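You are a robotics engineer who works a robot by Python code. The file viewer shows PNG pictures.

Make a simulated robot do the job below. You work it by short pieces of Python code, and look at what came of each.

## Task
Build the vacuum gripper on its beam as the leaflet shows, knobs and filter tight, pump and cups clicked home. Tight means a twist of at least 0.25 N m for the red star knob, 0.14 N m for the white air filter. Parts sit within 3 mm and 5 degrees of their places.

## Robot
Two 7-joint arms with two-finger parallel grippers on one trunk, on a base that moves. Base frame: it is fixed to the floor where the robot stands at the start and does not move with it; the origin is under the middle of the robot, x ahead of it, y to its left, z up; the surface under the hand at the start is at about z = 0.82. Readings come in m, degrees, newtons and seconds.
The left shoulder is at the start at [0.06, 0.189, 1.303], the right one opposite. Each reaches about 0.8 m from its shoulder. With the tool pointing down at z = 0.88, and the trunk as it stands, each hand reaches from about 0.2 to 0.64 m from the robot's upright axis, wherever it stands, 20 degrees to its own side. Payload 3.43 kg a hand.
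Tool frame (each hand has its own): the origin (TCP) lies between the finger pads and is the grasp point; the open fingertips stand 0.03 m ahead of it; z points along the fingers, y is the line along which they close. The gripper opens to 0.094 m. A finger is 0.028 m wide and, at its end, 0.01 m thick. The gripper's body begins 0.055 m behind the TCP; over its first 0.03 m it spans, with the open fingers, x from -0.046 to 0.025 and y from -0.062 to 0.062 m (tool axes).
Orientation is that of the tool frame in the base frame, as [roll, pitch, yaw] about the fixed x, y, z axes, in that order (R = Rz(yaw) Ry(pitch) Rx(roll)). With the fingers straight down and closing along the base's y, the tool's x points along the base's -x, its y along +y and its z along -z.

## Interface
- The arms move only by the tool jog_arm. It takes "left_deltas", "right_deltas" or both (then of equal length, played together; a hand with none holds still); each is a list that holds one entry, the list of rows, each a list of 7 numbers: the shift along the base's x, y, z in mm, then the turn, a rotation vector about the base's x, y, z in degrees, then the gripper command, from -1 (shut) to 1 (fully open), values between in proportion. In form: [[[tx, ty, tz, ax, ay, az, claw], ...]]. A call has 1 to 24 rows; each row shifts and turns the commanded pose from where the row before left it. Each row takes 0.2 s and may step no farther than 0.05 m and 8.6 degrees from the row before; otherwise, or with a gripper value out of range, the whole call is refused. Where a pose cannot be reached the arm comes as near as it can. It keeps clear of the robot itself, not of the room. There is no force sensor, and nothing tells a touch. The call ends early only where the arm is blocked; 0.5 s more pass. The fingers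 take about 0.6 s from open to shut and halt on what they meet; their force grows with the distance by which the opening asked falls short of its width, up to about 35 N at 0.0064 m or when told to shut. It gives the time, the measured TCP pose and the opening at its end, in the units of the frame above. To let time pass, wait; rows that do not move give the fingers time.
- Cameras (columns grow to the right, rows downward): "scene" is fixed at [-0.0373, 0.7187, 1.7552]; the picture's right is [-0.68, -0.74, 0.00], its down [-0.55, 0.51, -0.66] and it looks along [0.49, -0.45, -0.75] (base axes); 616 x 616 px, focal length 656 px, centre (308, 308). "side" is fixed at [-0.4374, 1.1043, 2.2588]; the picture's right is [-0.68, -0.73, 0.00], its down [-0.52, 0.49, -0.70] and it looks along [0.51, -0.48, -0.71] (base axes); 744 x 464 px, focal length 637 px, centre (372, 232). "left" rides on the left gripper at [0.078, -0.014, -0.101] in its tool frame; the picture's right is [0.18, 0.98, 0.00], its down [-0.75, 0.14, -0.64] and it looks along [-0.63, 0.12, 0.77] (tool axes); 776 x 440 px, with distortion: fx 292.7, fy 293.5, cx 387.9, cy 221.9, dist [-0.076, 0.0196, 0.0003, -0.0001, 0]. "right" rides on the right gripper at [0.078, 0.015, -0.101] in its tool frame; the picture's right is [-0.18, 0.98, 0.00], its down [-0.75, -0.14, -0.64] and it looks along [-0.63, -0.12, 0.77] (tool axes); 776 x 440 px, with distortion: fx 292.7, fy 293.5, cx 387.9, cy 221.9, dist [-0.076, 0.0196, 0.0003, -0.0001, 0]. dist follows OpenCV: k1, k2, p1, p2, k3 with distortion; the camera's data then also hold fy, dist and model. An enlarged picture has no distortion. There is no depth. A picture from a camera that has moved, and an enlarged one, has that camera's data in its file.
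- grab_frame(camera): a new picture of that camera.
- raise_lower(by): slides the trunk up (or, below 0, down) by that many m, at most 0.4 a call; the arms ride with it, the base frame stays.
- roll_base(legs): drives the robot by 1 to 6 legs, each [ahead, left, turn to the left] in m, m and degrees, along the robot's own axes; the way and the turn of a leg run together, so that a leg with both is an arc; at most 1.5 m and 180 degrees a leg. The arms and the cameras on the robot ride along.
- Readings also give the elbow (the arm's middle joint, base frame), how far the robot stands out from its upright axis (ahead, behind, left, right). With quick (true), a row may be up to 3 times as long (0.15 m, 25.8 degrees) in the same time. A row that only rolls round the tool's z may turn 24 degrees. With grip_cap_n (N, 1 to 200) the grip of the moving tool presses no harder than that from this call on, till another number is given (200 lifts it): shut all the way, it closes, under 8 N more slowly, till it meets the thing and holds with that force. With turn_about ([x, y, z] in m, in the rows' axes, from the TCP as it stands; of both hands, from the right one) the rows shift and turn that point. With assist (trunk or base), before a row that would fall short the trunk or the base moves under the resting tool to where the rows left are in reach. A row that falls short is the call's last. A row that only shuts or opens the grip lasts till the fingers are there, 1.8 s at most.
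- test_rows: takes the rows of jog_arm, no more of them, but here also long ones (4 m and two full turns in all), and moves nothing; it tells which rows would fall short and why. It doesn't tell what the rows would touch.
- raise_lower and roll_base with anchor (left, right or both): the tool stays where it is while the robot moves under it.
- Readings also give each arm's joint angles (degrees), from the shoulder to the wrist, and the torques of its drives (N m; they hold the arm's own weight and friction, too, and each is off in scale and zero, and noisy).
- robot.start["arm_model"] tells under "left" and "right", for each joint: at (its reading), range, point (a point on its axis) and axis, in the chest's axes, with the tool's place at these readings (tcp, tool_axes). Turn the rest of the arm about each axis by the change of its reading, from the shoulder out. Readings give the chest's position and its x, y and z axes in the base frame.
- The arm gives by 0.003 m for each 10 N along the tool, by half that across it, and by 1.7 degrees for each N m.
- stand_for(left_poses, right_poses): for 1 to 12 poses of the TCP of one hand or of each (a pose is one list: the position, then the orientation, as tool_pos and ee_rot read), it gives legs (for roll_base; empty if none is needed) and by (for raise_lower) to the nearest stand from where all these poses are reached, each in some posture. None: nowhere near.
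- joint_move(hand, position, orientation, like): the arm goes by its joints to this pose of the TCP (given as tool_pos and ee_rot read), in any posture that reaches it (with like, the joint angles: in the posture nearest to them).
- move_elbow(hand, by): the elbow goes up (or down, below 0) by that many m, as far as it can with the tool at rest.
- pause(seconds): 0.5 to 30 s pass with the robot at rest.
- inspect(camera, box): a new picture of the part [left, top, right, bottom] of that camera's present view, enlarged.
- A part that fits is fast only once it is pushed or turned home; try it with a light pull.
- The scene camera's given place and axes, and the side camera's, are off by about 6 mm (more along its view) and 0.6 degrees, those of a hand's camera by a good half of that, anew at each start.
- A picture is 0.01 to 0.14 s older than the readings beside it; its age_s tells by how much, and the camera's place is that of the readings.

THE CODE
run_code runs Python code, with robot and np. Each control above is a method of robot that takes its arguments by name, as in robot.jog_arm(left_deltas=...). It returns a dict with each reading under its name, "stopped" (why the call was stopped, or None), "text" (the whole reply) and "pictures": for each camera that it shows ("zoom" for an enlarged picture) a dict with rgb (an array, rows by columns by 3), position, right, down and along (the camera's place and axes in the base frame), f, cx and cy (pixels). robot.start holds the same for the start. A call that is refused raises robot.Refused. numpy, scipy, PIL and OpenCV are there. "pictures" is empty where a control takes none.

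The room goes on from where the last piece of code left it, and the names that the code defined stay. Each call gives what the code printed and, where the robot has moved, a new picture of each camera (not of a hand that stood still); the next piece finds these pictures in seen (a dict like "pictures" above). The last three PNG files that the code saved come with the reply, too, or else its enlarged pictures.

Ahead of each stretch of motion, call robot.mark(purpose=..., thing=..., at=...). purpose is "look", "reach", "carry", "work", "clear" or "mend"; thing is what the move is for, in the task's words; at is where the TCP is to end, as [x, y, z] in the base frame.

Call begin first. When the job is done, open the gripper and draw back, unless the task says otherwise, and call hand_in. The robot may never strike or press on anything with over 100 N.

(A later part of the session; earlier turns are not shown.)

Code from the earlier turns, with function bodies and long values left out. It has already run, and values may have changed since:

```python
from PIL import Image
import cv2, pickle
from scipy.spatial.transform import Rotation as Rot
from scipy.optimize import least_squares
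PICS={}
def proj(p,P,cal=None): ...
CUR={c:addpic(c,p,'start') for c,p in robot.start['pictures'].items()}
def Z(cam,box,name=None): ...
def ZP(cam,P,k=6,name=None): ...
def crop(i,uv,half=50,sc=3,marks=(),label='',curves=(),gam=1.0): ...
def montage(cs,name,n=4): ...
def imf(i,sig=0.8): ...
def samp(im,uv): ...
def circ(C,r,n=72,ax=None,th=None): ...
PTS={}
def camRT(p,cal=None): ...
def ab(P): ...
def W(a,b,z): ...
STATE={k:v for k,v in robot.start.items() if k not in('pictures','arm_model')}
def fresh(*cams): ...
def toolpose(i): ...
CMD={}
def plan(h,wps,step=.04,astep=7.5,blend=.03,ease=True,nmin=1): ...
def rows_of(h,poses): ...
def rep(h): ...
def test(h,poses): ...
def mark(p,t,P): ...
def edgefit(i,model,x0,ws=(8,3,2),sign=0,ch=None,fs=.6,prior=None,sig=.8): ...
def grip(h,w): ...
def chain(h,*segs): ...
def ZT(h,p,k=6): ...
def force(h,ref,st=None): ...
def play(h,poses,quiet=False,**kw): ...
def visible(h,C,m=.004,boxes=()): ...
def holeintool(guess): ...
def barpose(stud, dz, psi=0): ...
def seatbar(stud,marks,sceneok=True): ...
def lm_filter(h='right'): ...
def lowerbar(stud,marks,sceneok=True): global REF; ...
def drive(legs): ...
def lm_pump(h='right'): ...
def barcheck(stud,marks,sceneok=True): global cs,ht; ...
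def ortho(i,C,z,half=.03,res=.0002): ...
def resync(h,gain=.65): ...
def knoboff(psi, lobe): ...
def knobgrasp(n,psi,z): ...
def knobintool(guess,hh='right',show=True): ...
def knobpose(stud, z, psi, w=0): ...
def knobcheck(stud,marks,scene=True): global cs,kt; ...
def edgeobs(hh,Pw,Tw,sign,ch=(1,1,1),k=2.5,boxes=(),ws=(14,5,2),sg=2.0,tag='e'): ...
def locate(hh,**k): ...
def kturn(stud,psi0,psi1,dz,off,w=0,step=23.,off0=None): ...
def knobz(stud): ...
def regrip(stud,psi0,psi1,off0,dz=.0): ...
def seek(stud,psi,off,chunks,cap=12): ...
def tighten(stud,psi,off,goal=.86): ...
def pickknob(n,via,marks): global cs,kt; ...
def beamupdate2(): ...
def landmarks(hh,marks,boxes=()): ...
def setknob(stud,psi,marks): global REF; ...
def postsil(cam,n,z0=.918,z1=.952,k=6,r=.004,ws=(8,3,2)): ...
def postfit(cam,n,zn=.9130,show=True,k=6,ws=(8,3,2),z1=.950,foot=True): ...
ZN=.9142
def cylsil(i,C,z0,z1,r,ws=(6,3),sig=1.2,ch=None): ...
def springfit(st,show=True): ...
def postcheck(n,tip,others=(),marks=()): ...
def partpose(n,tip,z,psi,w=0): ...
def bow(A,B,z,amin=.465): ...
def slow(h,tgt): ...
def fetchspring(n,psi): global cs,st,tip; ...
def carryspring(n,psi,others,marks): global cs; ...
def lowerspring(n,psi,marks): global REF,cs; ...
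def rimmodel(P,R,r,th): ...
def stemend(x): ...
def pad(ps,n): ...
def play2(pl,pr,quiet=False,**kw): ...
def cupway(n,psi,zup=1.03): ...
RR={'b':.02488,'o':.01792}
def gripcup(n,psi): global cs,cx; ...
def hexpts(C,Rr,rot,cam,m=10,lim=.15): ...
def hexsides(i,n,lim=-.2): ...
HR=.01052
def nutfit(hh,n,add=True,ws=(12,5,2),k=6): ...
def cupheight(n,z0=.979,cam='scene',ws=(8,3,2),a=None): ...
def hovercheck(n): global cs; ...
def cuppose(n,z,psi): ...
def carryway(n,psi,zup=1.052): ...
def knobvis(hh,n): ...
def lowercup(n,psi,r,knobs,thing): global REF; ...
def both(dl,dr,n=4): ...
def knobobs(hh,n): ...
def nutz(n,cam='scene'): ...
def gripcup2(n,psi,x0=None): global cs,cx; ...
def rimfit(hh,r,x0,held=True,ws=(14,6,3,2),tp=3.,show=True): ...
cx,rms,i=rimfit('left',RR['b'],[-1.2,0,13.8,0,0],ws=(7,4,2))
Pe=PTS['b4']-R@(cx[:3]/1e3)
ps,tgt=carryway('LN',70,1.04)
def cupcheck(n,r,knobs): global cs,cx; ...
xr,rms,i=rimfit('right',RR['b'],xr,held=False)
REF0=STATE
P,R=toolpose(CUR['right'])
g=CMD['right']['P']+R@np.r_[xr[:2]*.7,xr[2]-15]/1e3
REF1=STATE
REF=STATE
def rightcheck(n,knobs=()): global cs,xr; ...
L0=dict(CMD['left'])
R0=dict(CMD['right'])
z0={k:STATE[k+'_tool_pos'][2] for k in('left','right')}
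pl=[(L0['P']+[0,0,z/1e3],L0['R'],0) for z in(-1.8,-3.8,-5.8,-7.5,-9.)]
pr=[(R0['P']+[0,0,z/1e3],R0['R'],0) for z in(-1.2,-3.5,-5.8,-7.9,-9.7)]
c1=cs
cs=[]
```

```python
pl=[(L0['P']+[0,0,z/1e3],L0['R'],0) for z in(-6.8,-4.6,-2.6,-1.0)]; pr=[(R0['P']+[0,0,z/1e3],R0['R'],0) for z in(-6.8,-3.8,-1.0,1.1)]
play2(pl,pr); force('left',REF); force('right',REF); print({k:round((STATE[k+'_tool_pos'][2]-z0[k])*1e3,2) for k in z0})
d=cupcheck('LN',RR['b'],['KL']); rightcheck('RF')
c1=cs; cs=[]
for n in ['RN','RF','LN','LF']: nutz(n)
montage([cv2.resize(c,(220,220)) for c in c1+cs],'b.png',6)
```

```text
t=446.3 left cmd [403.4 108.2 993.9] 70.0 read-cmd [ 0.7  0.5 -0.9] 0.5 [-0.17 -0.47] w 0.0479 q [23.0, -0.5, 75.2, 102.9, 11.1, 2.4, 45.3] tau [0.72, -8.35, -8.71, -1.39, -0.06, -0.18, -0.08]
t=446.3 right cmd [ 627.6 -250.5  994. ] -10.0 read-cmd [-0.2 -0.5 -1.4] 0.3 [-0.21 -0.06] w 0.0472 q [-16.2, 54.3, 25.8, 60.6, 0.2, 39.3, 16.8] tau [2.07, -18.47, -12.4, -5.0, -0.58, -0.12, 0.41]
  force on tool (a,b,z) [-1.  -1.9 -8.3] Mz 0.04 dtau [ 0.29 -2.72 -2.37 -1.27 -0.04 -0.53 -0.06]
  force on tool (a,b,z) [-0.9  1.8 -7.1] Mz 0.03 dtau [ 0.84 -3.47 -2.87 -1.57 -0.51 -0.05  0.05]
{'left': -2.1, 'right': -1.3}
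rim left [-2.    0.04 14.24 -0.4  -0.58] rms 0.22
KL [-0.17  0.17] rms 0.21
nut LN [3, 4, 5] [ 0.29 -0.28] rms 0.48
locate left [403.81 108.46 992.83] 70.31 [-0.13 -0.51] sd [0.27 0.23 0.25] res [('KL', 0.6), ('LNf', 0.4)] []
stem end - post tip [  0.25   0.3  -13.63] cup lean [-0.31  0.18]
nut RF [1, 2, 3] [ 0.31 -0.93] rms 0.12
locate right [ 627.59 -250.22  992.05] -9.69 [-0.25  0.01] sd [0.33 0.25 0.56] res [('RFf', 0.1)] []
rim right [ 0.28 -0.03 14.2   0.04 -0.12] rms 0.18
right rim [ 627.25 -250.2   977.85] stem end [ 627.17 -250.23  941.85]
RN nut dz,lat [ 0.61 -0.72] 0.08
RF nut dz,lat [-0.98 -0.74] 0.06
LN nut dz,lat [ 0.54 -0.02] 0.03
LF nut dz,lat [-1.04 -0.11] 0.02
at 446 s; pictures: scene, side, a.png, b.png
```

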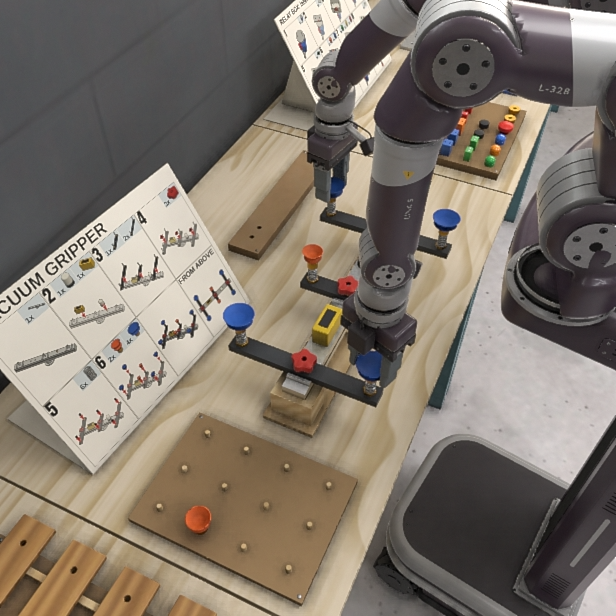

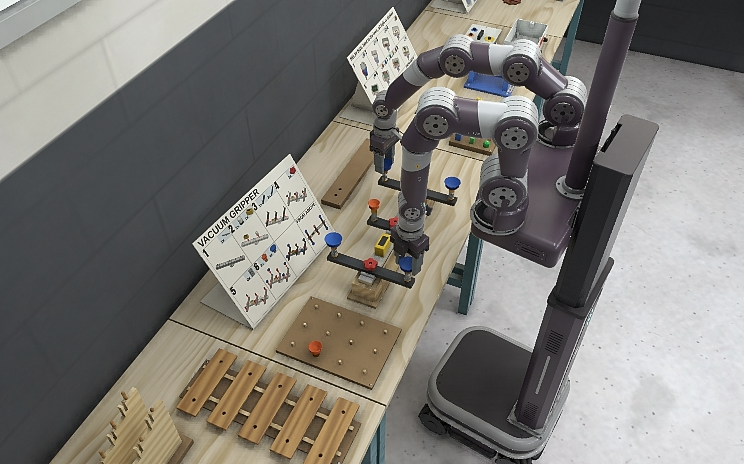

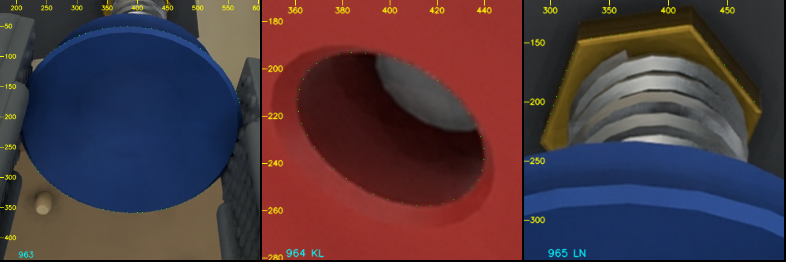

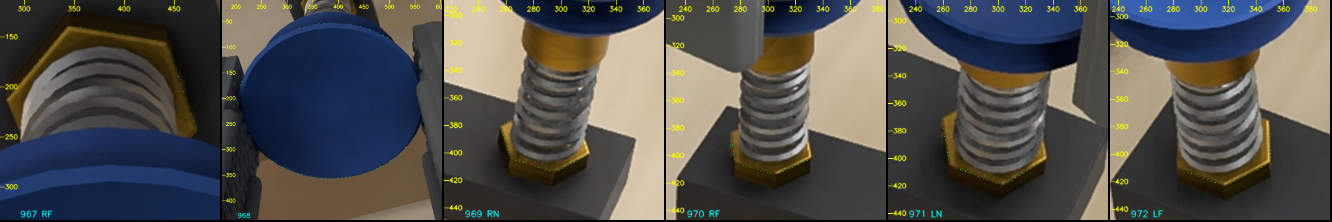

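```python
play2(*both(-2.8,-1.0,1),quiet=True); R0=dict(CMD['right'])
mark('clear','blue cup',CMD['left']['P']+[0,0,.04])
play('left',grip('left',.062),quiet=True)
ps,tgt=cupway('o2',50,1.045); test('left',ps); print(np.array([(ab(p[0])*1e3).round(0) for p in ps[:4]]))
mark('reach','orange cup',tgt)
play('left',ps); rep('right')
n='o2'; fresh('left'); P,R=toolpose(CUR['left']); cs=[]
x,rms,i=rimfit('left',RR['o'],np.r_[R.T@(PTS[n]-P)*1e3,0,0],held=False,ws=(24,12,5,2)); assert rms<.5 and np.hypot(*x[:2])<4 and abs(x[2]-39)<3
g=CMD['left']['P']+R@np.r_[x[:2]*.75,x[2]-15]/1e3
play('left',chain('left',lambda:plan('left',[(g,50,.043)],step=.009),lambda:grip('left',0))); fresh('left')
cx,rms,i=rimfit('left',RR['o'],[0,0,15,0,0],ws=(20,10,5,2)); print('stem end',(stemend(cx)*1e3).round(2))
P,R=toolpose(CUR['left']); Pe=PTS[n]-R@(cx[:3]/1e3); print('by cup - cmd',(ab(Pe-CMD['left']['P'])*1e3).round(2))
montage(cs,'b.png',2)
```

```text
17 rows: every row is in reach
[[ 403.  108. 1012.]
 [ 409.  119. 1038.]
 [ 424.  148. 1045.]
 [ 442.  180. 1045.]]
t=452.2 left cmd [549.8 382.  907.3] 50.0 read-cmd [-0.1  0.2  1. ] 0.1 [-0.13 -0.15] w 0.0477 q [51.8, 64.6, 32.3, 49.9, 0.0, 33.3, 7.3] tau [-0.33, -16.62, -9.23, -3.32, -0.02, -0.06, -0.02]
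t=452.2 right cmd [ 627.6 -250.5  991.9] -10.0 read-cmd [-0.7 -0.5  1.1] 0.3 [-0.1   0.02] w 0.0472 q [-16.0, 54.6, 28.2, 57.8, 0.3, 39.3, 16.6] tau [2.01, -15.83, -10.68, -3.8, -0.47, -0.26, 0.45]
rim left [-0.96 -1.13 41.23  1.76  0.58] rms 0.31
t=454.4 left cmd [550.8 381.9 881.1] 50.0 read-cmd [-2.5  2.3  0.1] 0.0 [ 0.24 -0.33] w 0.0338 q [52.0, 70.2, 30.9, 46.3, 0.6, 32.6, 6.6] tau [0.0, -16.36, -9.07, -3.63, -0.04, 0.0, -0.01]
rim left [-0.34 -0.09 13.24  2.17  0.19] rms 0.28
stem end [-0.22 -1.45 49.21]
by cup - cmd [-1.36 -0.04  0.46]
at 454 s; pictures: scene, left, side, b.png
```

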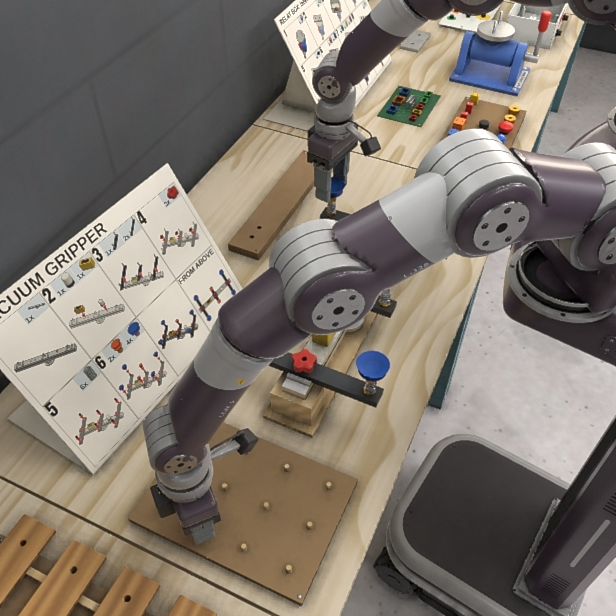

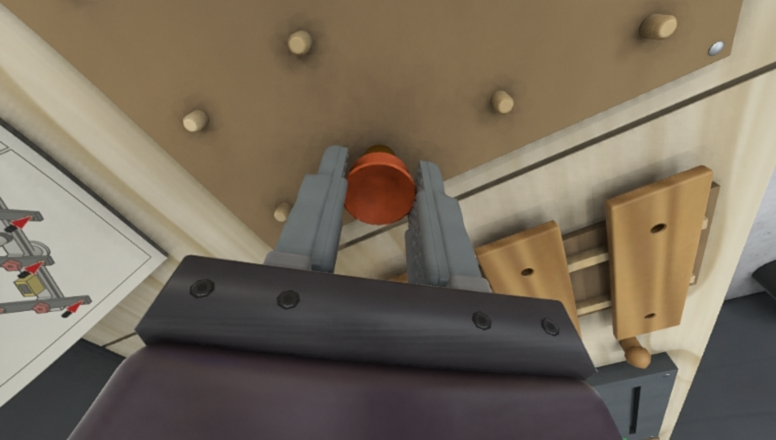

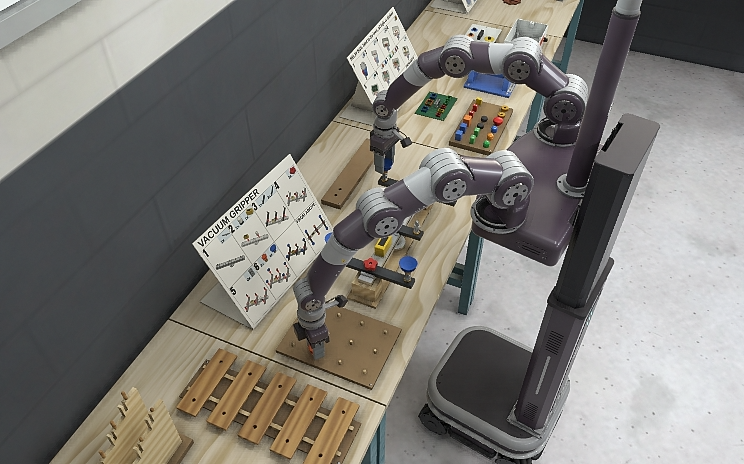

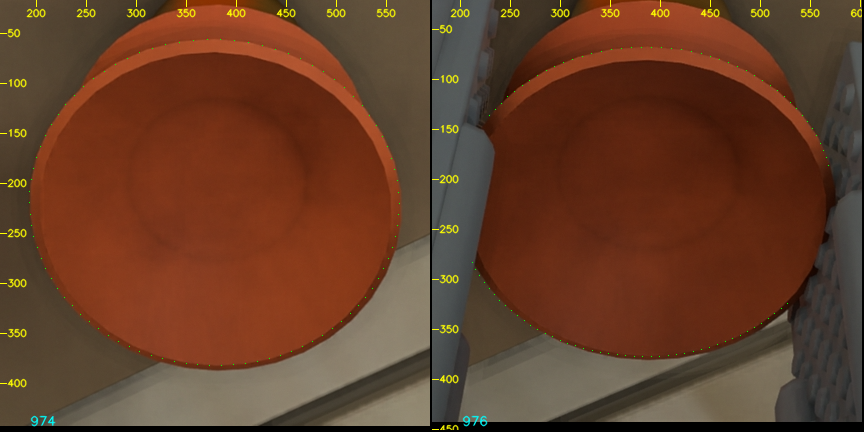

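```python
def multifit(i,parts,x0,ws=(8,4,2),prior=None):
    x=np.array(x0,float); I=imf(i,.8); H,Wd=I.shape[:2]
    for w in ws:
        D=[]
        for model,ch,sg in parts:
            im=(I@np.asarray(ch,np.float32))[...,None]; P,T=model(x); q=proj(i,P); tq=proj(i,P+1e-4*T)-q
            nn=np.stack([tq[:,1],-tq[:,0]],-1); nn/=np.linalg.norm(nn,axis=1)[:,None]; t=np.arange(-w,w+.01,.25)
            g=np.gradient(samp(im,q[:,None]+nn[:,None]*t[None,:,None])[...,0],axis=1); G=np.abs(g) if sg==0 else sg*g; k=G.argmax(1)
            ok=(k>0)&(k<len(t)-1)&(q[:,0]>w)&(q[:,0]<Wd-w)&(q[:,1]>w)&(q[:,1]<H-w); D.append((model,q+nn*t[k][:,None],nn,ok))
        def res(x): return np.concatenate([ok*((proj(i,m(x)[0])-e)*nn).sum(1) for m,e,nn,ok in D]+([prior(x)] if prior else []))
        x=least_squares(res,x,loss='cauchy',f_scale=.6).x
    return x,[round(float(np.median(np.abs(((proj(i,m(x)[0])-e)*nn).sum(1))[ok])),2) if ok.any() else None for m,e,nn,ok in D],[proj(i,m(x)[0]) for m,_,_,_ in D]
def ring(P,R,r,dz,a):
    th=np.radians(a)
    def m(x):
        Q=Rot.from_rotvec(np.radians([x[3],x[4],0])).as_matrix()
        return P+(x[:3]/1e3+np.stack([r*np.cos(th),r*np.sin(th),0*th+dz],1)@Q.T)@R.T, np.stack([-np.sin(th),np.cos(th),0*th],1)@Q.T@R.T
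    return m
_rimfit=rimfit
def orangefit(x0,ws=(9,5,3,2)):
    P,R=toolpose(CUR['left']); x0=np.array(x0,float); i=ZT('left',x0[:3]/1e3+[0,0,.006],3.7)
    parts=[(ring(P,R,RR['o'],0,np.linspace(-62,62,40)),[1,0,0],-1),(ring(P,R,RR['o'],0,np.linspace(118,242,40)),[1,-1.3,0],-1),
           (ring(P,R,.01539,.0141,np.linspace(-60,50,30)),[1,-1.3,0],-1),(ring(P,R,.00942,.0357,np.linspace(-50,30,16)),[1,0,-1],0)]
    x,rms,q=multifit(i,parts,x0,ws=ws); cs.append(crop(i,proj(i,P+R@(x[:3]/1e3+[0,0,.006])),half=200,sc=1.3,curves=q)); print('orange',x.round(2),rms); return x,max(r_ for r_ in rms[:2]),i
def rimfit(hh,r,x0,**k):
    return orangefit(x0) if r<.02 and k.get('held',True) else _rimfit(hh,r,x0,**k)
cs=[]; cx,rms,i=orangefit([-.2,0,12.8,.8,0]); print((stemend(cx)*1e3).round(2))
P,R=toolpose(CUR['left']); Pe=PTS['o2']-R@(cx[:3]/1e3); print('by cup - cmd',(ab(Pe-CMD['left']['P'])*1e3).round(2))
montage(cs,'b.png',2)
```

```text
orange [-0.34  0.07 13.07  0.73 -0.43] [0.25, 0.22, 0.28, 0.22]
[-0.62 -0.39 49.07]
by cup - cmd [-1.24 -0.14  0.29]
at 454 s; pictures: b.png
```

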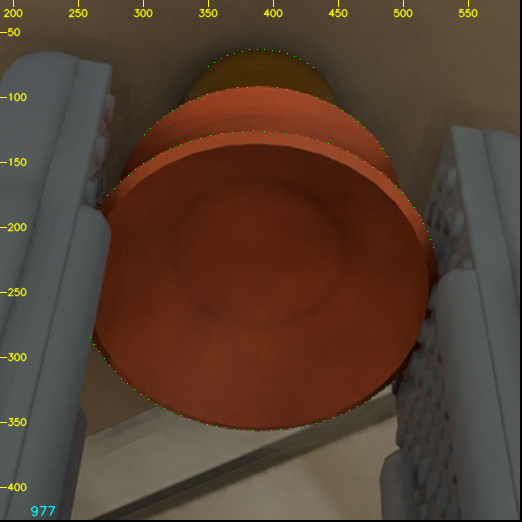

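```python
CMD['left']['P']=CMD['left']['P']+(Pe-CMD['left']['P'])*[.4,.4,.6]
ps,tgt=carryway('MN',70); test('left',ps)
mark('carry','orange cup',tgt)
play('left',ps); rep('right'); d=cupcheck('MN',RR['o'],['KM'])
cs=[]
for n in ['RN','RF','LN','LF']: nutz(n)
montage([cv2.resize(c,(220,220)) for c in cs],'b.png',6)
```

```text
23 rows: every row is in reach
t=460.1 left cmd [ 447.4  -70.5 1012.6] 70.0 read-cmd [-2.2 -0.2  2. ] 0.1 [-0.79 -0.14] w 0.0338 q [-18.6, 14.5, 55.0, 101.1, 3.3, 10.0, 94.4] tau [-0.54, -9.82, -8.03, -1.6, -0.07, -0.04, 0.0]
t=460.1 right cmd [ 627.6 -250.5  991.9] -10.0 read-cmd [-0.7 -0.6  1.1] 0.3 [-0.1   0.02] w 0.0472 q [-16.2, 54.0, 28.1, 58.1, 0.2, 39.7, 16.8] tau [2.54, -15.55, -10.06, -3.63, -0.57, -0.2, 0.28]
orange [-0.41  0.07 13.04  0.72 -0.39] [0.21, 0.24, 0.24, 0.22]
KM [-0.55  0.84] rms 0.49
nut MN [3, 4, 5] [-0.29 -0.34] rms 0.26
locate left [ 445.45  -69.86 1013.92] 70.01 [-0.88 -0.16] sd [0.28 0.28 0.33] res [('KM', 1.2), ('MNf', 0.8)] []
stem end - post tip [-2.01  0.71  8.68] cup lean [-0.07 -0.05]
RN nut dz,lat [ 0.08 -0.55] 0.01
RF nut dz,lat [-0.61 -0.59] 0.21
LN nut dz,lat [-0.05  0.2 ] 0.16
LF nut dz,lat [-0.68  0.09] 0.16
at 460 s; pictures: scene, left, side, a.png, b.png
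```

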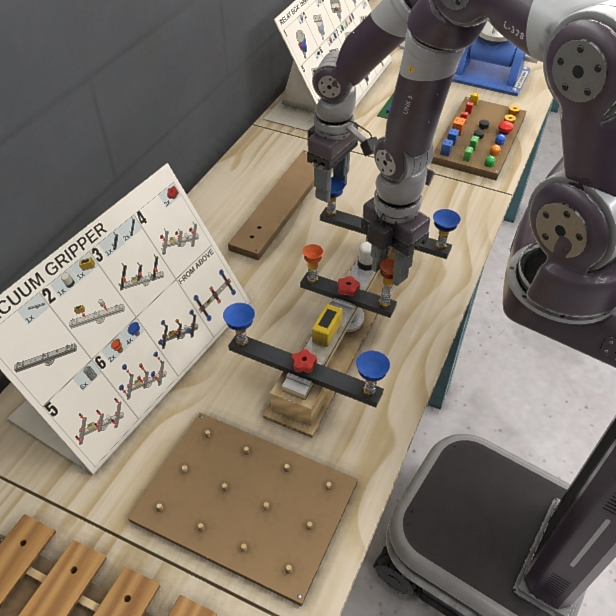

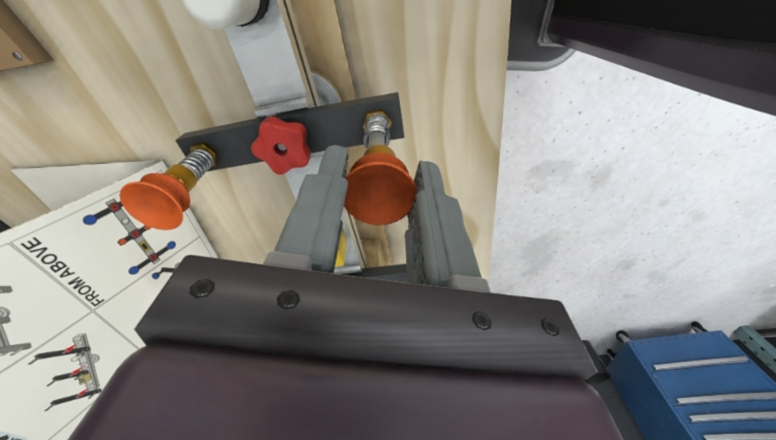

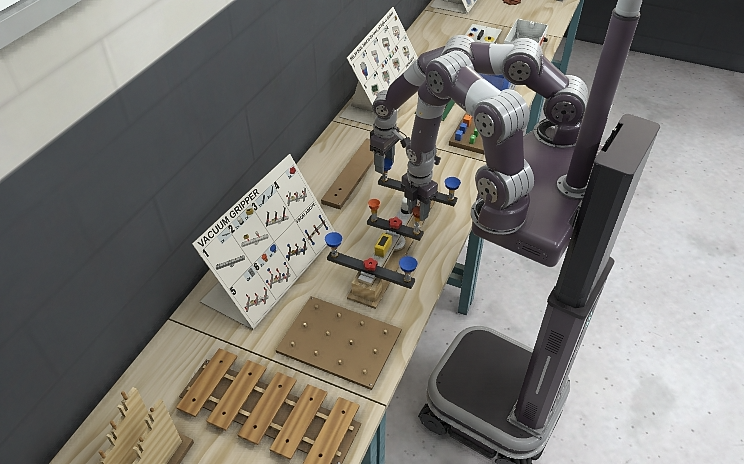

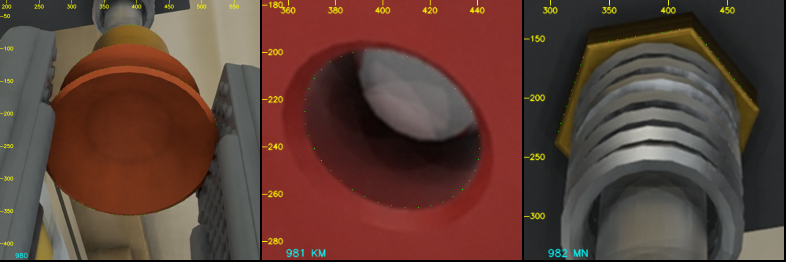

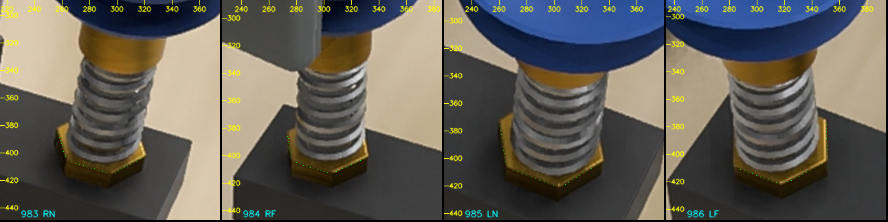

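```python
d,F=lowercup('MN',70,RR['o'],['KM'],'orange cup')
```

```text
resync left [-1.97  0.68  1.35] [-0.02  0.04  0.01]
t=461.6 left cmd [447.4 -70.6 993.8] 70.0 read-cmd [-0.6  0.2  0.1] 0.0 [-0.86 -0.32] w 0.0338 q [-18.4, 18.4, 56.3, 98.1, 4.3, 7.8, 93.2] tau [0.11, -10.28, -7.41, -1.21, -0.07, -0.16, 0.0]
  force on tool (a,b,z) [ 0.7 -2.7 -0.3] Mz -0.03 dtau [ 0.65 -0.46  0.62  0.39  0.   -0.12  0.  ]
orange [-0.44  0.06 13.07  0.63 -0.14] [0.23, 0.22, 0.24, 0.21]
KM [0.46 0.23] rms 0.44
nut MN [3, 4, 5] [ 0.01 -0.33] rms 0.45
locate left [447.67 -69.98 993.24] 69.97 [-0.91 -0.27] sd [0.25 0.25 0.29] res [('KM', 1.1), ('MNf', 0.8)] []
stem end - post tip [  0.09   0.4  -12.03] cup lean [-0.27 -0.35]
at 462 s; pictures: scene, left, side, a.png
```

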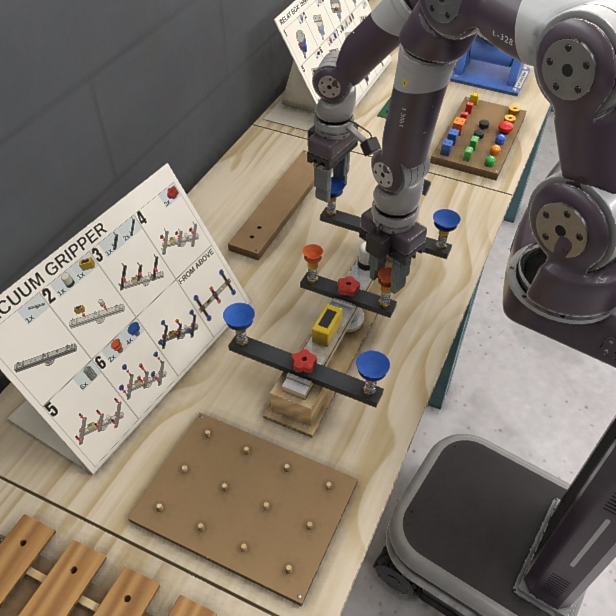

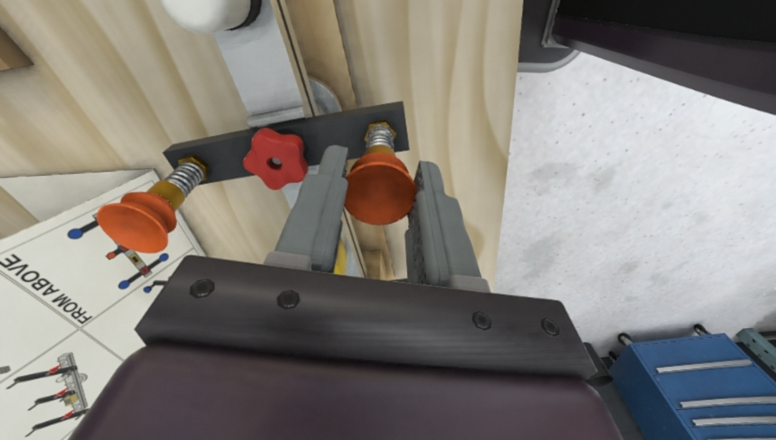

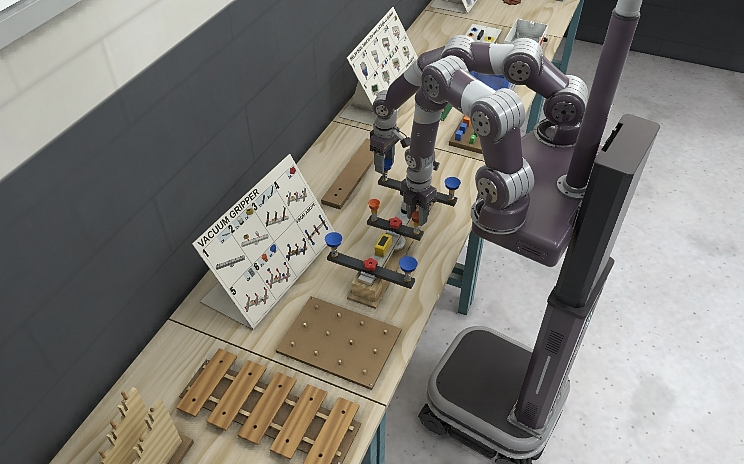

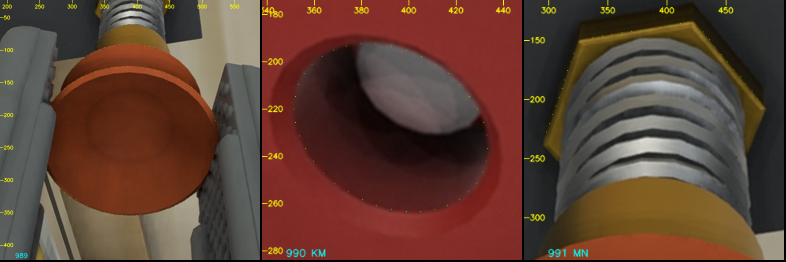

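```python
L0=dict(CMD['left']); REF=STATE
mark('work','orange cup',L0['P']-[0,0,.003])
pl=[(L0['P']+[0,0,z/1e3],L0['R'],0) for z in(-1.8,-3.8,-5.8,-7.6,-9.1)]; pr=[(R0['P']+[0,0,z/1e3],R0['R'],0) for z in(-.5,-1.7,-2.9,-3.9,-4.8)]
play2(pl,pr); force('left',REF); force('right',REF)
d=cupcheck('MN',RR['o'],['KM'])
cs=[]
for n in ['RN','RF','LN','LF','MN']: nutz(n)
montage([cv2.resize(c,(220,220)) for c in cs],'b.png',6)
```

```text
t=462.8 left cmd [447.4 -70.6 984.7] 70.0 read-cmd [-1.7  0.5  7.1] 0.0 [-0.79 -0.14] w 0.0338 q [-18.4, 19.2, 56.2, 97.5, 3.9, 7.8, 93.7] tau [-0.23, -3.95, -4.17, -1.32, -0.05, -0.83, -0.03]
t=462.8 right cmd [ 627.6 -250.5  987.1] -10.0 read-cmd [-0.8 -0.7  5.9] 0.2 [0.02 0.1 ] w 0.0472 q [-16.2, 54.5, 27.9, 57.7, 0.2, 39.8, 16.8] tau [1.84, -11.74, -7.0, -1.92, -0.34, 0.09, 0.36]
  force on tool (a,b,z) [-3.4  3.1 24.1] Mz 0.03 dtau [-0.34  6.33  3.24 -0.11  0.02 -0.67 -0.03]
  force on tool (a,b,z) [ 0.5 -1.2  7.3] Mz -0.0 dtau [-0.57  3.92  3.12  1.67  0.29  0.29 -0.01]
orange [-0.43  0.08 13.06  0.73 -0.62] [0.22, 0.24, 0.23, 0.18]
KM [-0.6 -1.1] rms 0.23
nut MN [3, 4, 5] [-0.06 -0.31] rms 0.35
locate left [447.43 -70.56 991.29] 69.94 [-0.82 -0.15] sd [0.25 0.25 0.29] res [('KM', 1.0), ('MNf', 0.8)] []
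stem end - post tip [  0.07   0.18 -13.97] cup lean [0.08 0.18]
RN nut dz,lat [ 0.05 -0.51] 0.05
RF nut dz,lat [-0.57 -0.51] 0.07
LN nut dz,lat [-0.09  0.21] 0.08
LF nut dz,lat [-0.63  0.1 ] 0.08
MN nut dz,lat [-0.23 -0.15] 0.1
at 463 s; pictures: scene, side, a.png, b.png
```

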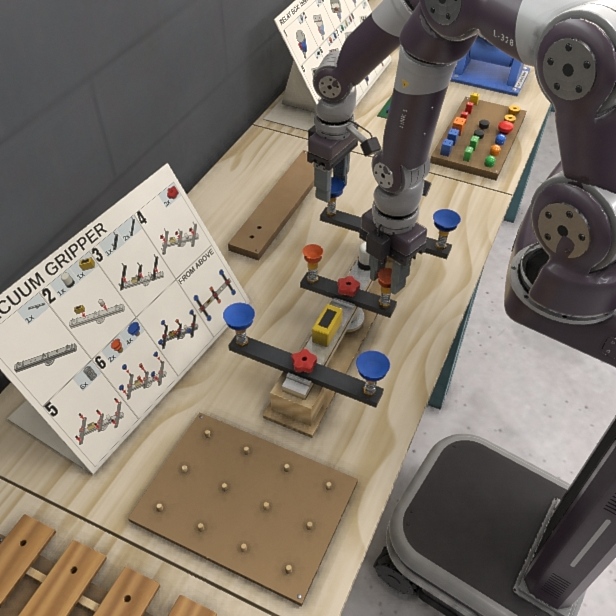

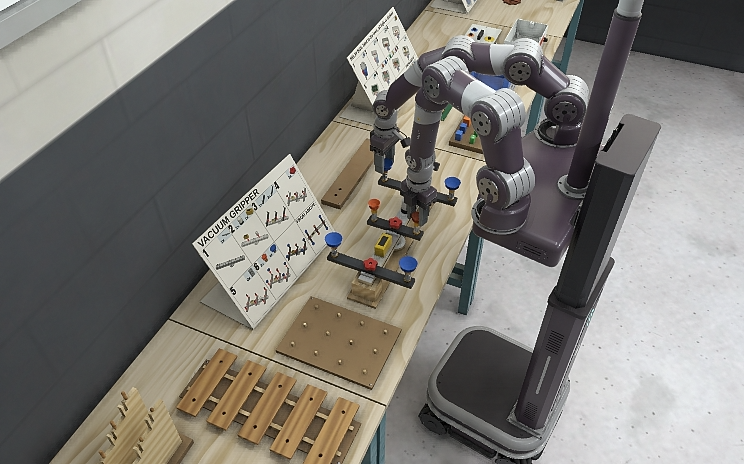

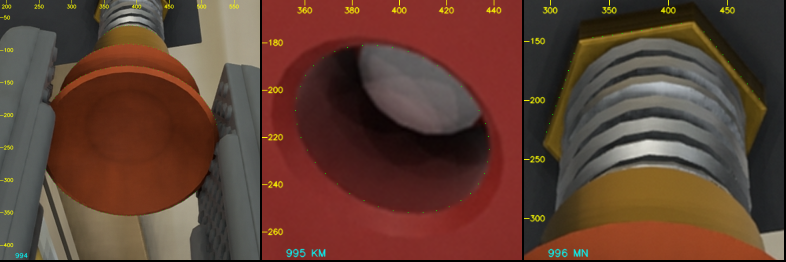

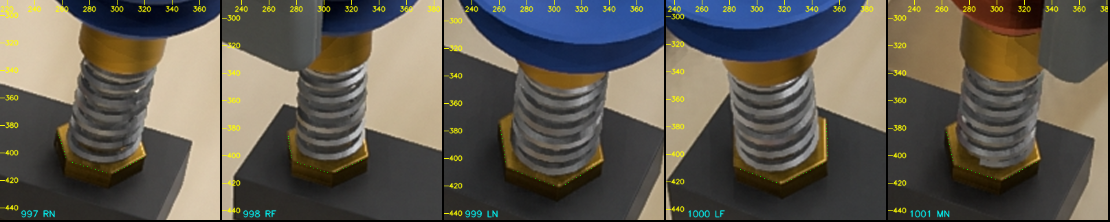

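```python
pl=[(L0['P']+[0,0,z/1e3],L0['R'],0) for z in(-6.8,-4.4,-2.1,-.3)]; pr=[(R0['P']+[0,0,z/1e3],R0['R'],0) for z in(-3.2,-1.6,-.2,0)]
play2(pl,pr); force('left',REF); force('right',REF)
d=cupcheck('MN',RR['o'],['KM'])
cs=[]
for n in ['RN','RF','LN','LF','MN']: nutz(n)
montage([cv2.resize(c,(220,220)) for c in cs],'b.png',6)
```

```text
t=463.9 left cmd [447.4 -70.6 993.5] 70.0 read-cmd [-1.4  0.4 -1.6] 0.2 [-1.02 -0.17] w 0.0338 q [-18.4, 18.8, 56.2, 97.9, 4.2, 7.8, 93.4] tau [-0.19, -12.59, -9.72, -3.18, 0.03, -0.71, -0.06]
t=463.9 right cmd [ 627.6 -250.5  991.9] -10.0 read-cmd [-0.7 -0.5  1. ] 0.2 [-0.08  0.12] w 0.0472 q [-16.3, 53.9, 28.2, 58.2, 0.0, 39.6, 17.0] tau [0.46, -15.07, -9.57, -3.16, 0.2, 0.24, 0.39]
  force on tool (a,b,z) [-2.7  3.  -4. ] Mz 0.02 dtau [-0.3  -2.31 -2.31 -1.97  0.1  -0.55 -0.06]
  force on tool (a,b,z) [ 1.3 -4.1 -0.1] Mz 0.03 dtau [-1.95  0.59  0.55  0.43  0.83  0.44  0.02]
orange [-0.43  0.12 13.07  0.76 -0.65] [0.24, 0.24, 0.24, 0.25]
KM [-0.31  0.36] rms 0.43
nut MN [3, 4, 5] [-0.   -0.33] rms 0.42
locate left [447.64 -70.66 991.53] 70.05 [-0.99 -0.15] sd [0.25 0.25 0.29] res [('KM', 1.1), ('MNf', 0.8)] []
stem end - post tip [  0.12   0.1  -13.74] cup lean [-0.06  0.2 ]
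RN nut dz,lat [ 0.11 -0.54] 0.11
RF nut dz,lat [-0.62 -0.58] 0.16
LN nut dz,lat [0.07 0.17] 0.14
LF nut dz,lat [-0.66  0.07] 0.01
MN nut dz,lat [-0.06 -0.23] 0.14
at 464 s; pictures: scene, side, a.png, b.png
```

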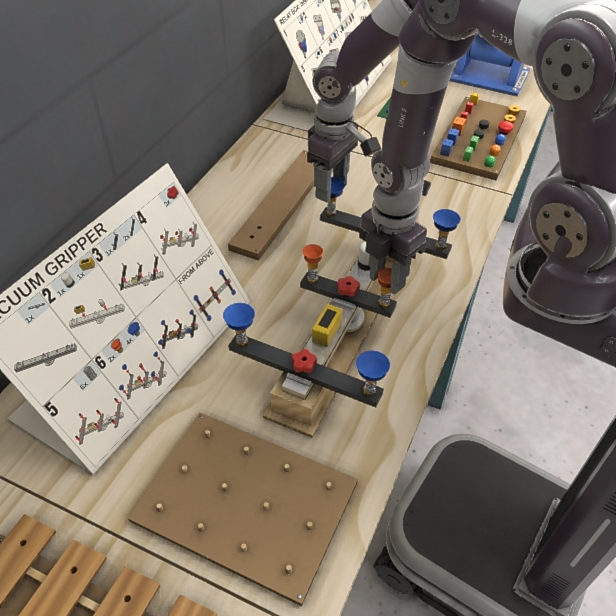

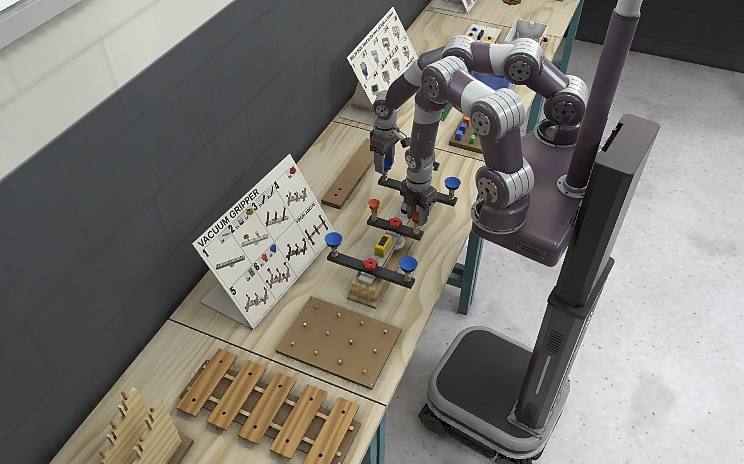

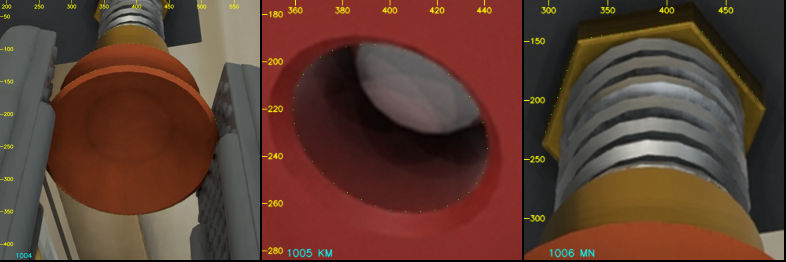

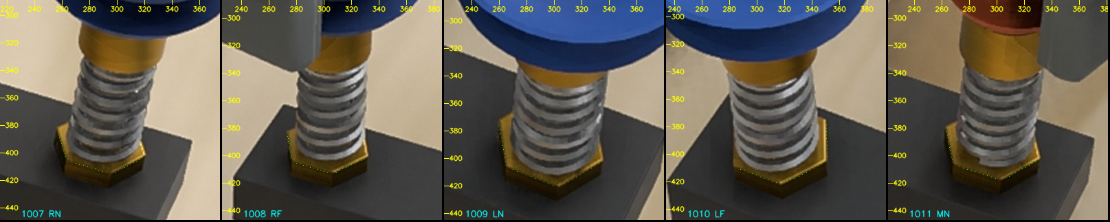

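```python
A=CMD['left']['P'].copy(); B=CMD['right']['P'].copy(); tl=W(.405,-.06,1.13); tr=W(.52,-.37,1.13)
pl=chain('left',lambda:grip('left',.052),lambda:plan('left',[(A+[0,0,.065],70,.06),(tl,60,.094)],blend=.02,step=.03))
pr=chain('right',lambda:grip('right',.064),lambda:plan('right',[(B+[0,0,.065],-10,.07),(tr,-10,.094)],blend=.02,step=.035))
test('left',pl); test('right',pr); print(np.array([(ab(p[0])*1e3).round(0) for p in pl]),np.array([(ab(p[0])*1e3).round(0) for p in pr]))
assert all('every row' in robot.test_rows(**{k+'_deltas':[rows_of(k,p)]})['text'] for k,p in(('left',pl),('right',pr)))
mark('clear','vacuum gripper',tl)
play2(pl[:1],pr[:1],quiet=True); play2(pl[1:],pr[1:]); fresh()
cs=[]
for n in ['LN','LF','MN','MF','RN','RF']: cupheight(n,.9785)
montage([cv2.resize(c,(300,300)) for c in cs],'a.png',3)
i=Z('scene',[205,165,475,435]); Image.fromarray(np.asarray(PICS[i]['rgb']).astype(np.uint8)).resize((900,900),Image.LANCZOS).save('b.png')
```

```text
8 rows: every row is in reach
10 rows: every row is in reach
[[ 447.  -71.  994.]
 [ 447.  -71. 1008.]
 [ 447.  -71. 1034.]
 [ 444.  -70. 1060.]
 [ 433.  -67. 1083.]
 [ 420.  -64. 1105.]
 [ 410.  -61. 1122.]
 [ 405.  -60. 1130.]] [[ 628. -250.  992.]
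 [ 628. -250. 1009.]
 [ 627. -251. 1041.]
 [ 618. -261. 1063.]
 [ 599. -282. 1076.]
 [ 580. -304. 1089.]
 [ 560. -325. 1103.]
 [ 541. -346. 1116.]
 [ 527. -363. 1125.]
 [ 520. -370. 1130.]]
t=468.0 left cmd [ 405.  -60. 1130.] 60.0 read-cmd [0.9 0.  0.3] 0.1 [0.05 0.09] w 0.0936 q [-21.2, -6.4, 42.8, 121.6, 0.0, 21.9, 90.3] tau [-0.09, -6.09, -7.49, -2.88, -0.02, -0.08, -0.02]
t=468.0 right cmd [ 520. -370. 1130.] -10.0 read-cmd [ 0.6 -0.9 -0.3] -0.1 [-0.28  0.15] w 0.0927 q [-0.5, 14.6, 39.8, 87.3, 0.1, 38.5, 1.4] tau [1.18, -11.23, -9.09, -2.87, -0.06, -0.06, 0.41]
LN scene rim z 979.65 lat 0.21 rms 0.25 | nut z 914.18 lat 0.18 0.06 | rim over nut 65.47
LF scene rim z 978.3 lat -0.05 rms 0.24 | nut z 913.55 lat 0.07 0.09 | rim over nut 64.75
MN scene rim z 978.81 lat -0.27 rms 0.26 | nut z 914.07 lat -0.19 0.02 | rim over nut 64.74
MF scene rim z 978.21 lat -0.34 rms 0.21 | nut z 913.37 lat -0.32 0.1 | rim over nut 64.84
RN scene rim z 978.94 lat -0.47 rms 0.19 | nut z 914.68 lat 0.28 0.58 | rim over nut 64.27
RF scene rim z 978.51 lat -0.67 rms 0.24 | nut z 913.67 lat -0.51 0.08 | rim over nut 64.84
at 468 s; pictures: scene, right, left, side, a.png, b.png
```

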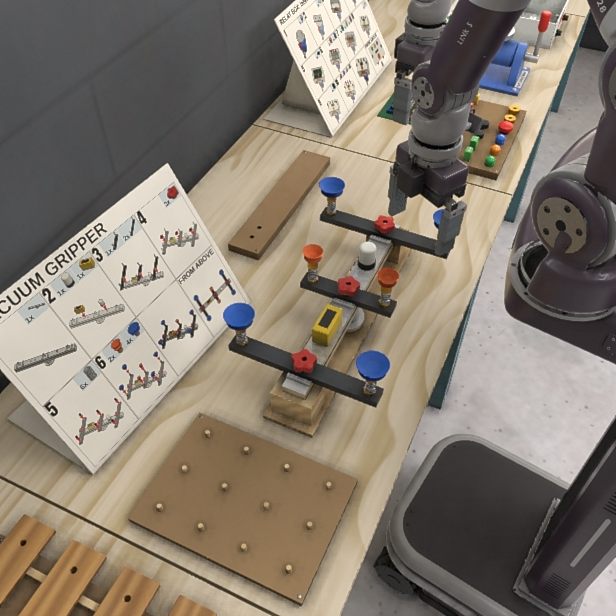

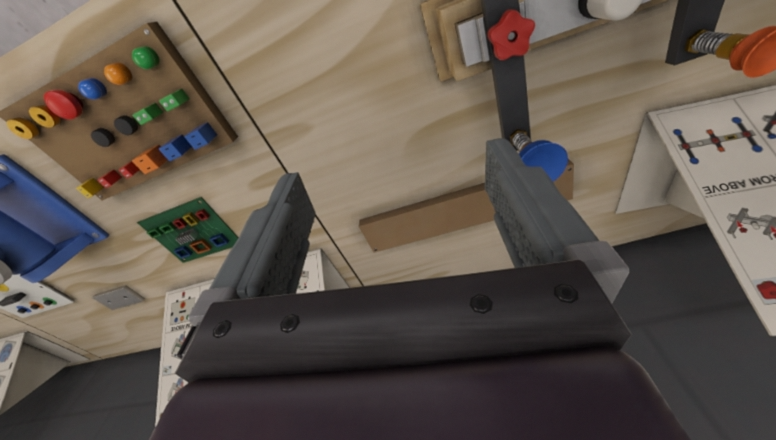

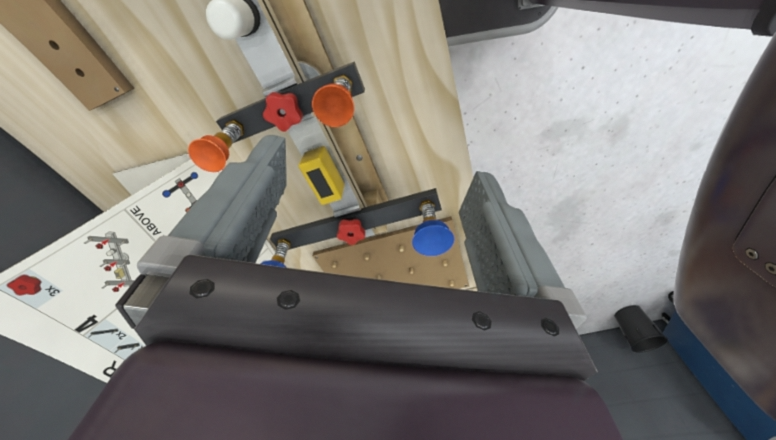

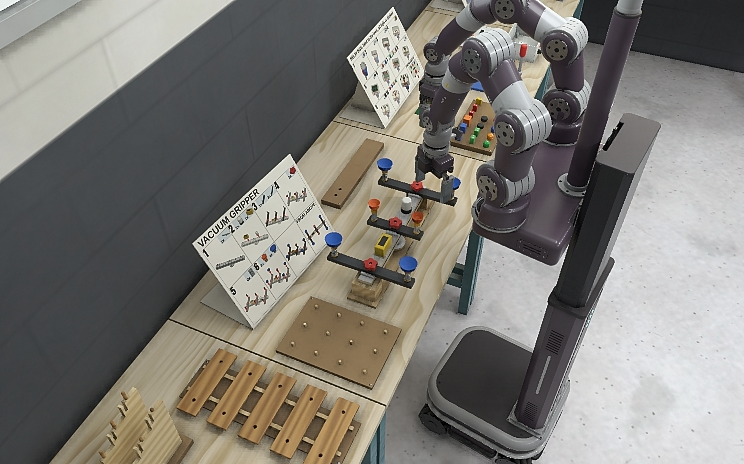

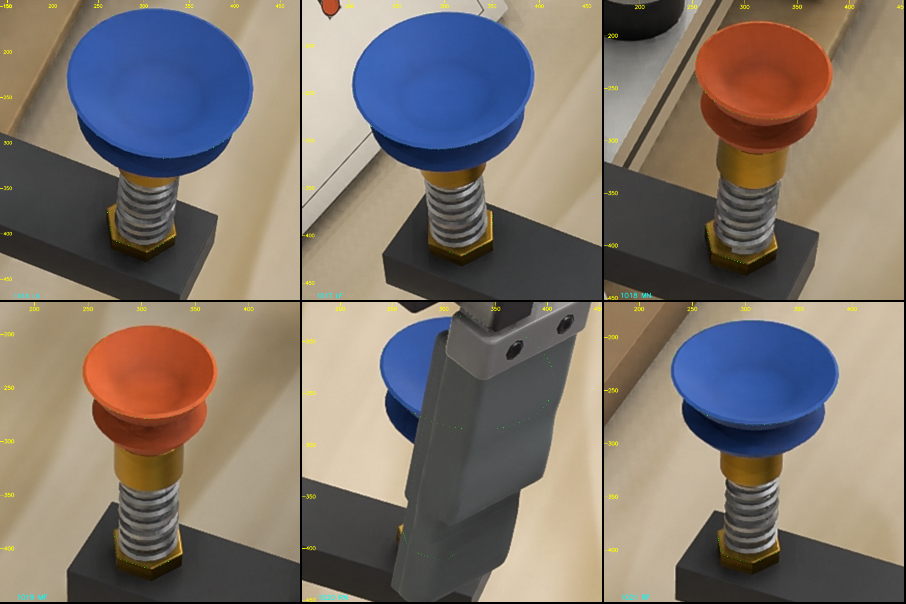

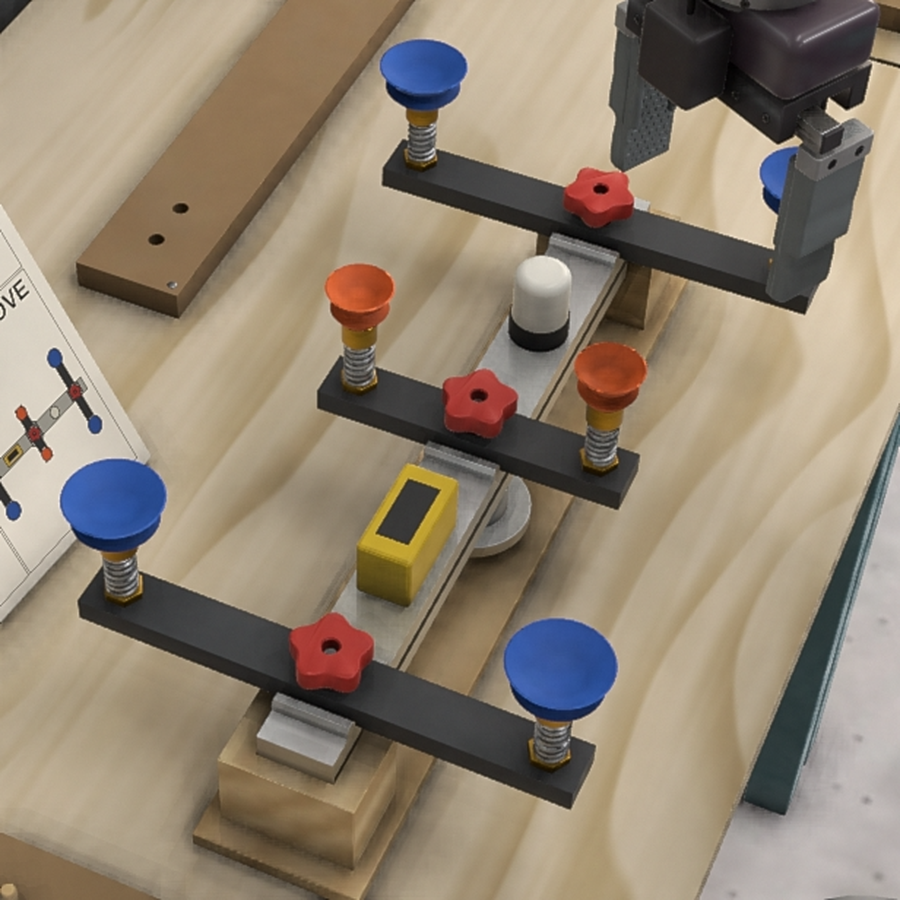

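```python
def stemh(i,n,a=(-55,55)):
    Cn=np.r_[PTS[n][:2],ZN]; t=camRT(PICS[i])[1]-Cn; a0=np.arctan2(t[1],t[0]); w=np.array([-np.sin(a0),np.cos(a0),0]); sd=hexsides(i,n,.05)
    y,r2,q2=edgefit(i,lambda y:hexpts(Cn+[0,0,y[0]/1e3]+w*y[1]/1e3,HR,0,sd),[0,0],ws=(5,3,2),ch=[1,.5,-1.5],sign=1)
    th=a0+np.radians(np.linspace(*a,30)); T=np.stack([-np.sin(th),np.cos(th),0*th],1)
    x,r1,q=edgefit(i,lambda x:(circ(np.r_[Cn[:2],.942+x[0]/1e3]+w*x[1]/1e3,.0094,th=th),T),[0,y[1]],ws=(7,4,2),ch=[1,0,-1],sign=1,prior=lambda x:[(x[1]-y[1])/.15])
    cs.append(crop(i,proj(i,Cn+[0,0,.014]),half=60,sc=2,curves=[q,q2],label=n)); return round(942+x[0]-ZN*1e3-y[0],2)
cs=[]
print('LN pressed, pulled, after',[stemh(i_,'LN') for i_ in(959,971,985,1009)])
print('RN unclicked',stemh(779,'RN'),'RF unclicked',stemh(869,'RF'))
fresh('scene'); print('now',{n:stemh(ZP('scene',np.r_[PTS[n][:2],.95],6),n) for n in['LN','LF','MN','MF','RF']},'RN',stemh(1007,'RN'))
montage(cs,'a.png',6)
```

```text
LN pressed, pulled, after [np.float64(29.21), np.float64(29.3), np.float64(30.03), np.float64(30.04)]
RN unclicked 30.15 RF unclicked 30.59
now {'LN': np.float64(30.05), 'LF': np.float64(29.43), 'MN': np.float64(29.24), 'MF': np.float64(29.42), 'RF': np.float64(29.52)} RN 29.26
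at 468 s; pictures: a.png
```

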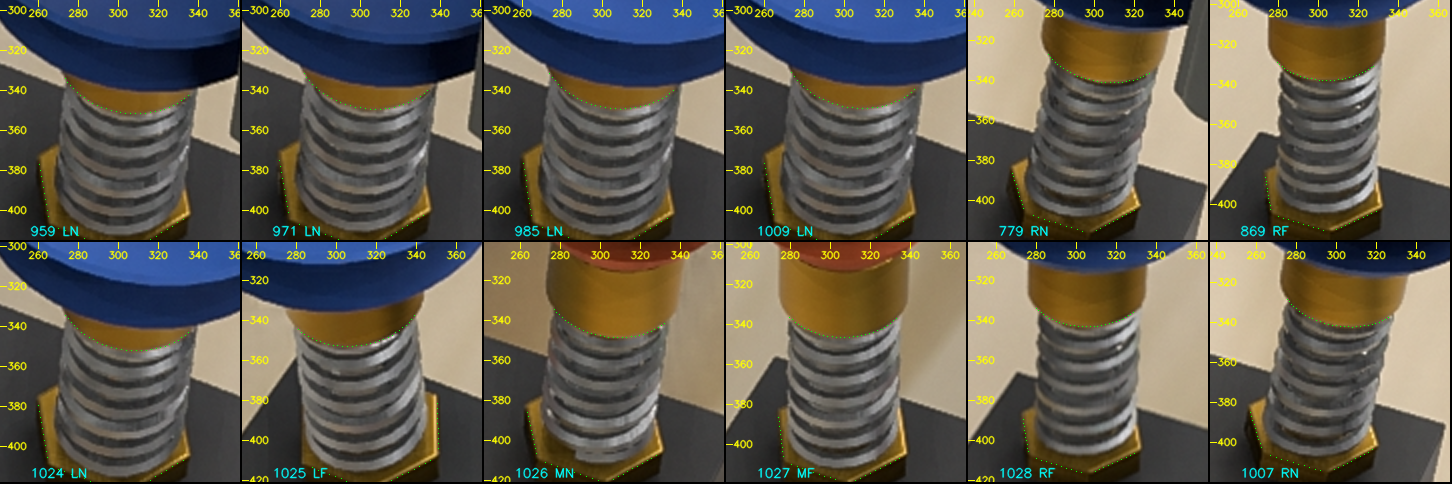

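```python
fresh('left'); cs=[]
for k in ['KM','KL']: knobobs('left',k)
locate('left')
for n in ['LN','MN','MF']:
    cupheight(n,.9785,cam='left',ws=(10,4,2))
i=ZP('left',np.r_[PTS['LN'][:2],.945],6); print('stem',stemh(i,'LN'))
montage([cv2.resize(c,(400,400)) for c in cs[2:]],'a.png',4)
Image.fromarray(np.asarray(PICS[i]['rgb']).astype(np.uint8)).save('b.png')
```

```text
KM [0.87 0.87] rms 0.24
KL [0.62 1.7 ] rms 0.22
locate left [ 406.15  -60.51 1129.33] 60.03 [-0.04  0.01] sd [0.4  0.36 0.48] res [('KM', 0.5), ('KL', 0.8)] []
LN left rim z 979.72 lat -0.31 rms 0.25 | nut z 913.46 lat -0.2 0.27 | rim over nut 66.27
MN left rim z 978.59 lat 0.21 rms 0.22 | nut z 913.98 lat 0.2 0.2 | rim over nut 64.61
MF left rim z 978.6 lat -0.4 rms 0.22 | nut z 913.91 lat -0.4 0.18 | rim over nut 64.69
stem 30.76
at 468 s; pictures: a.png, b.png
```

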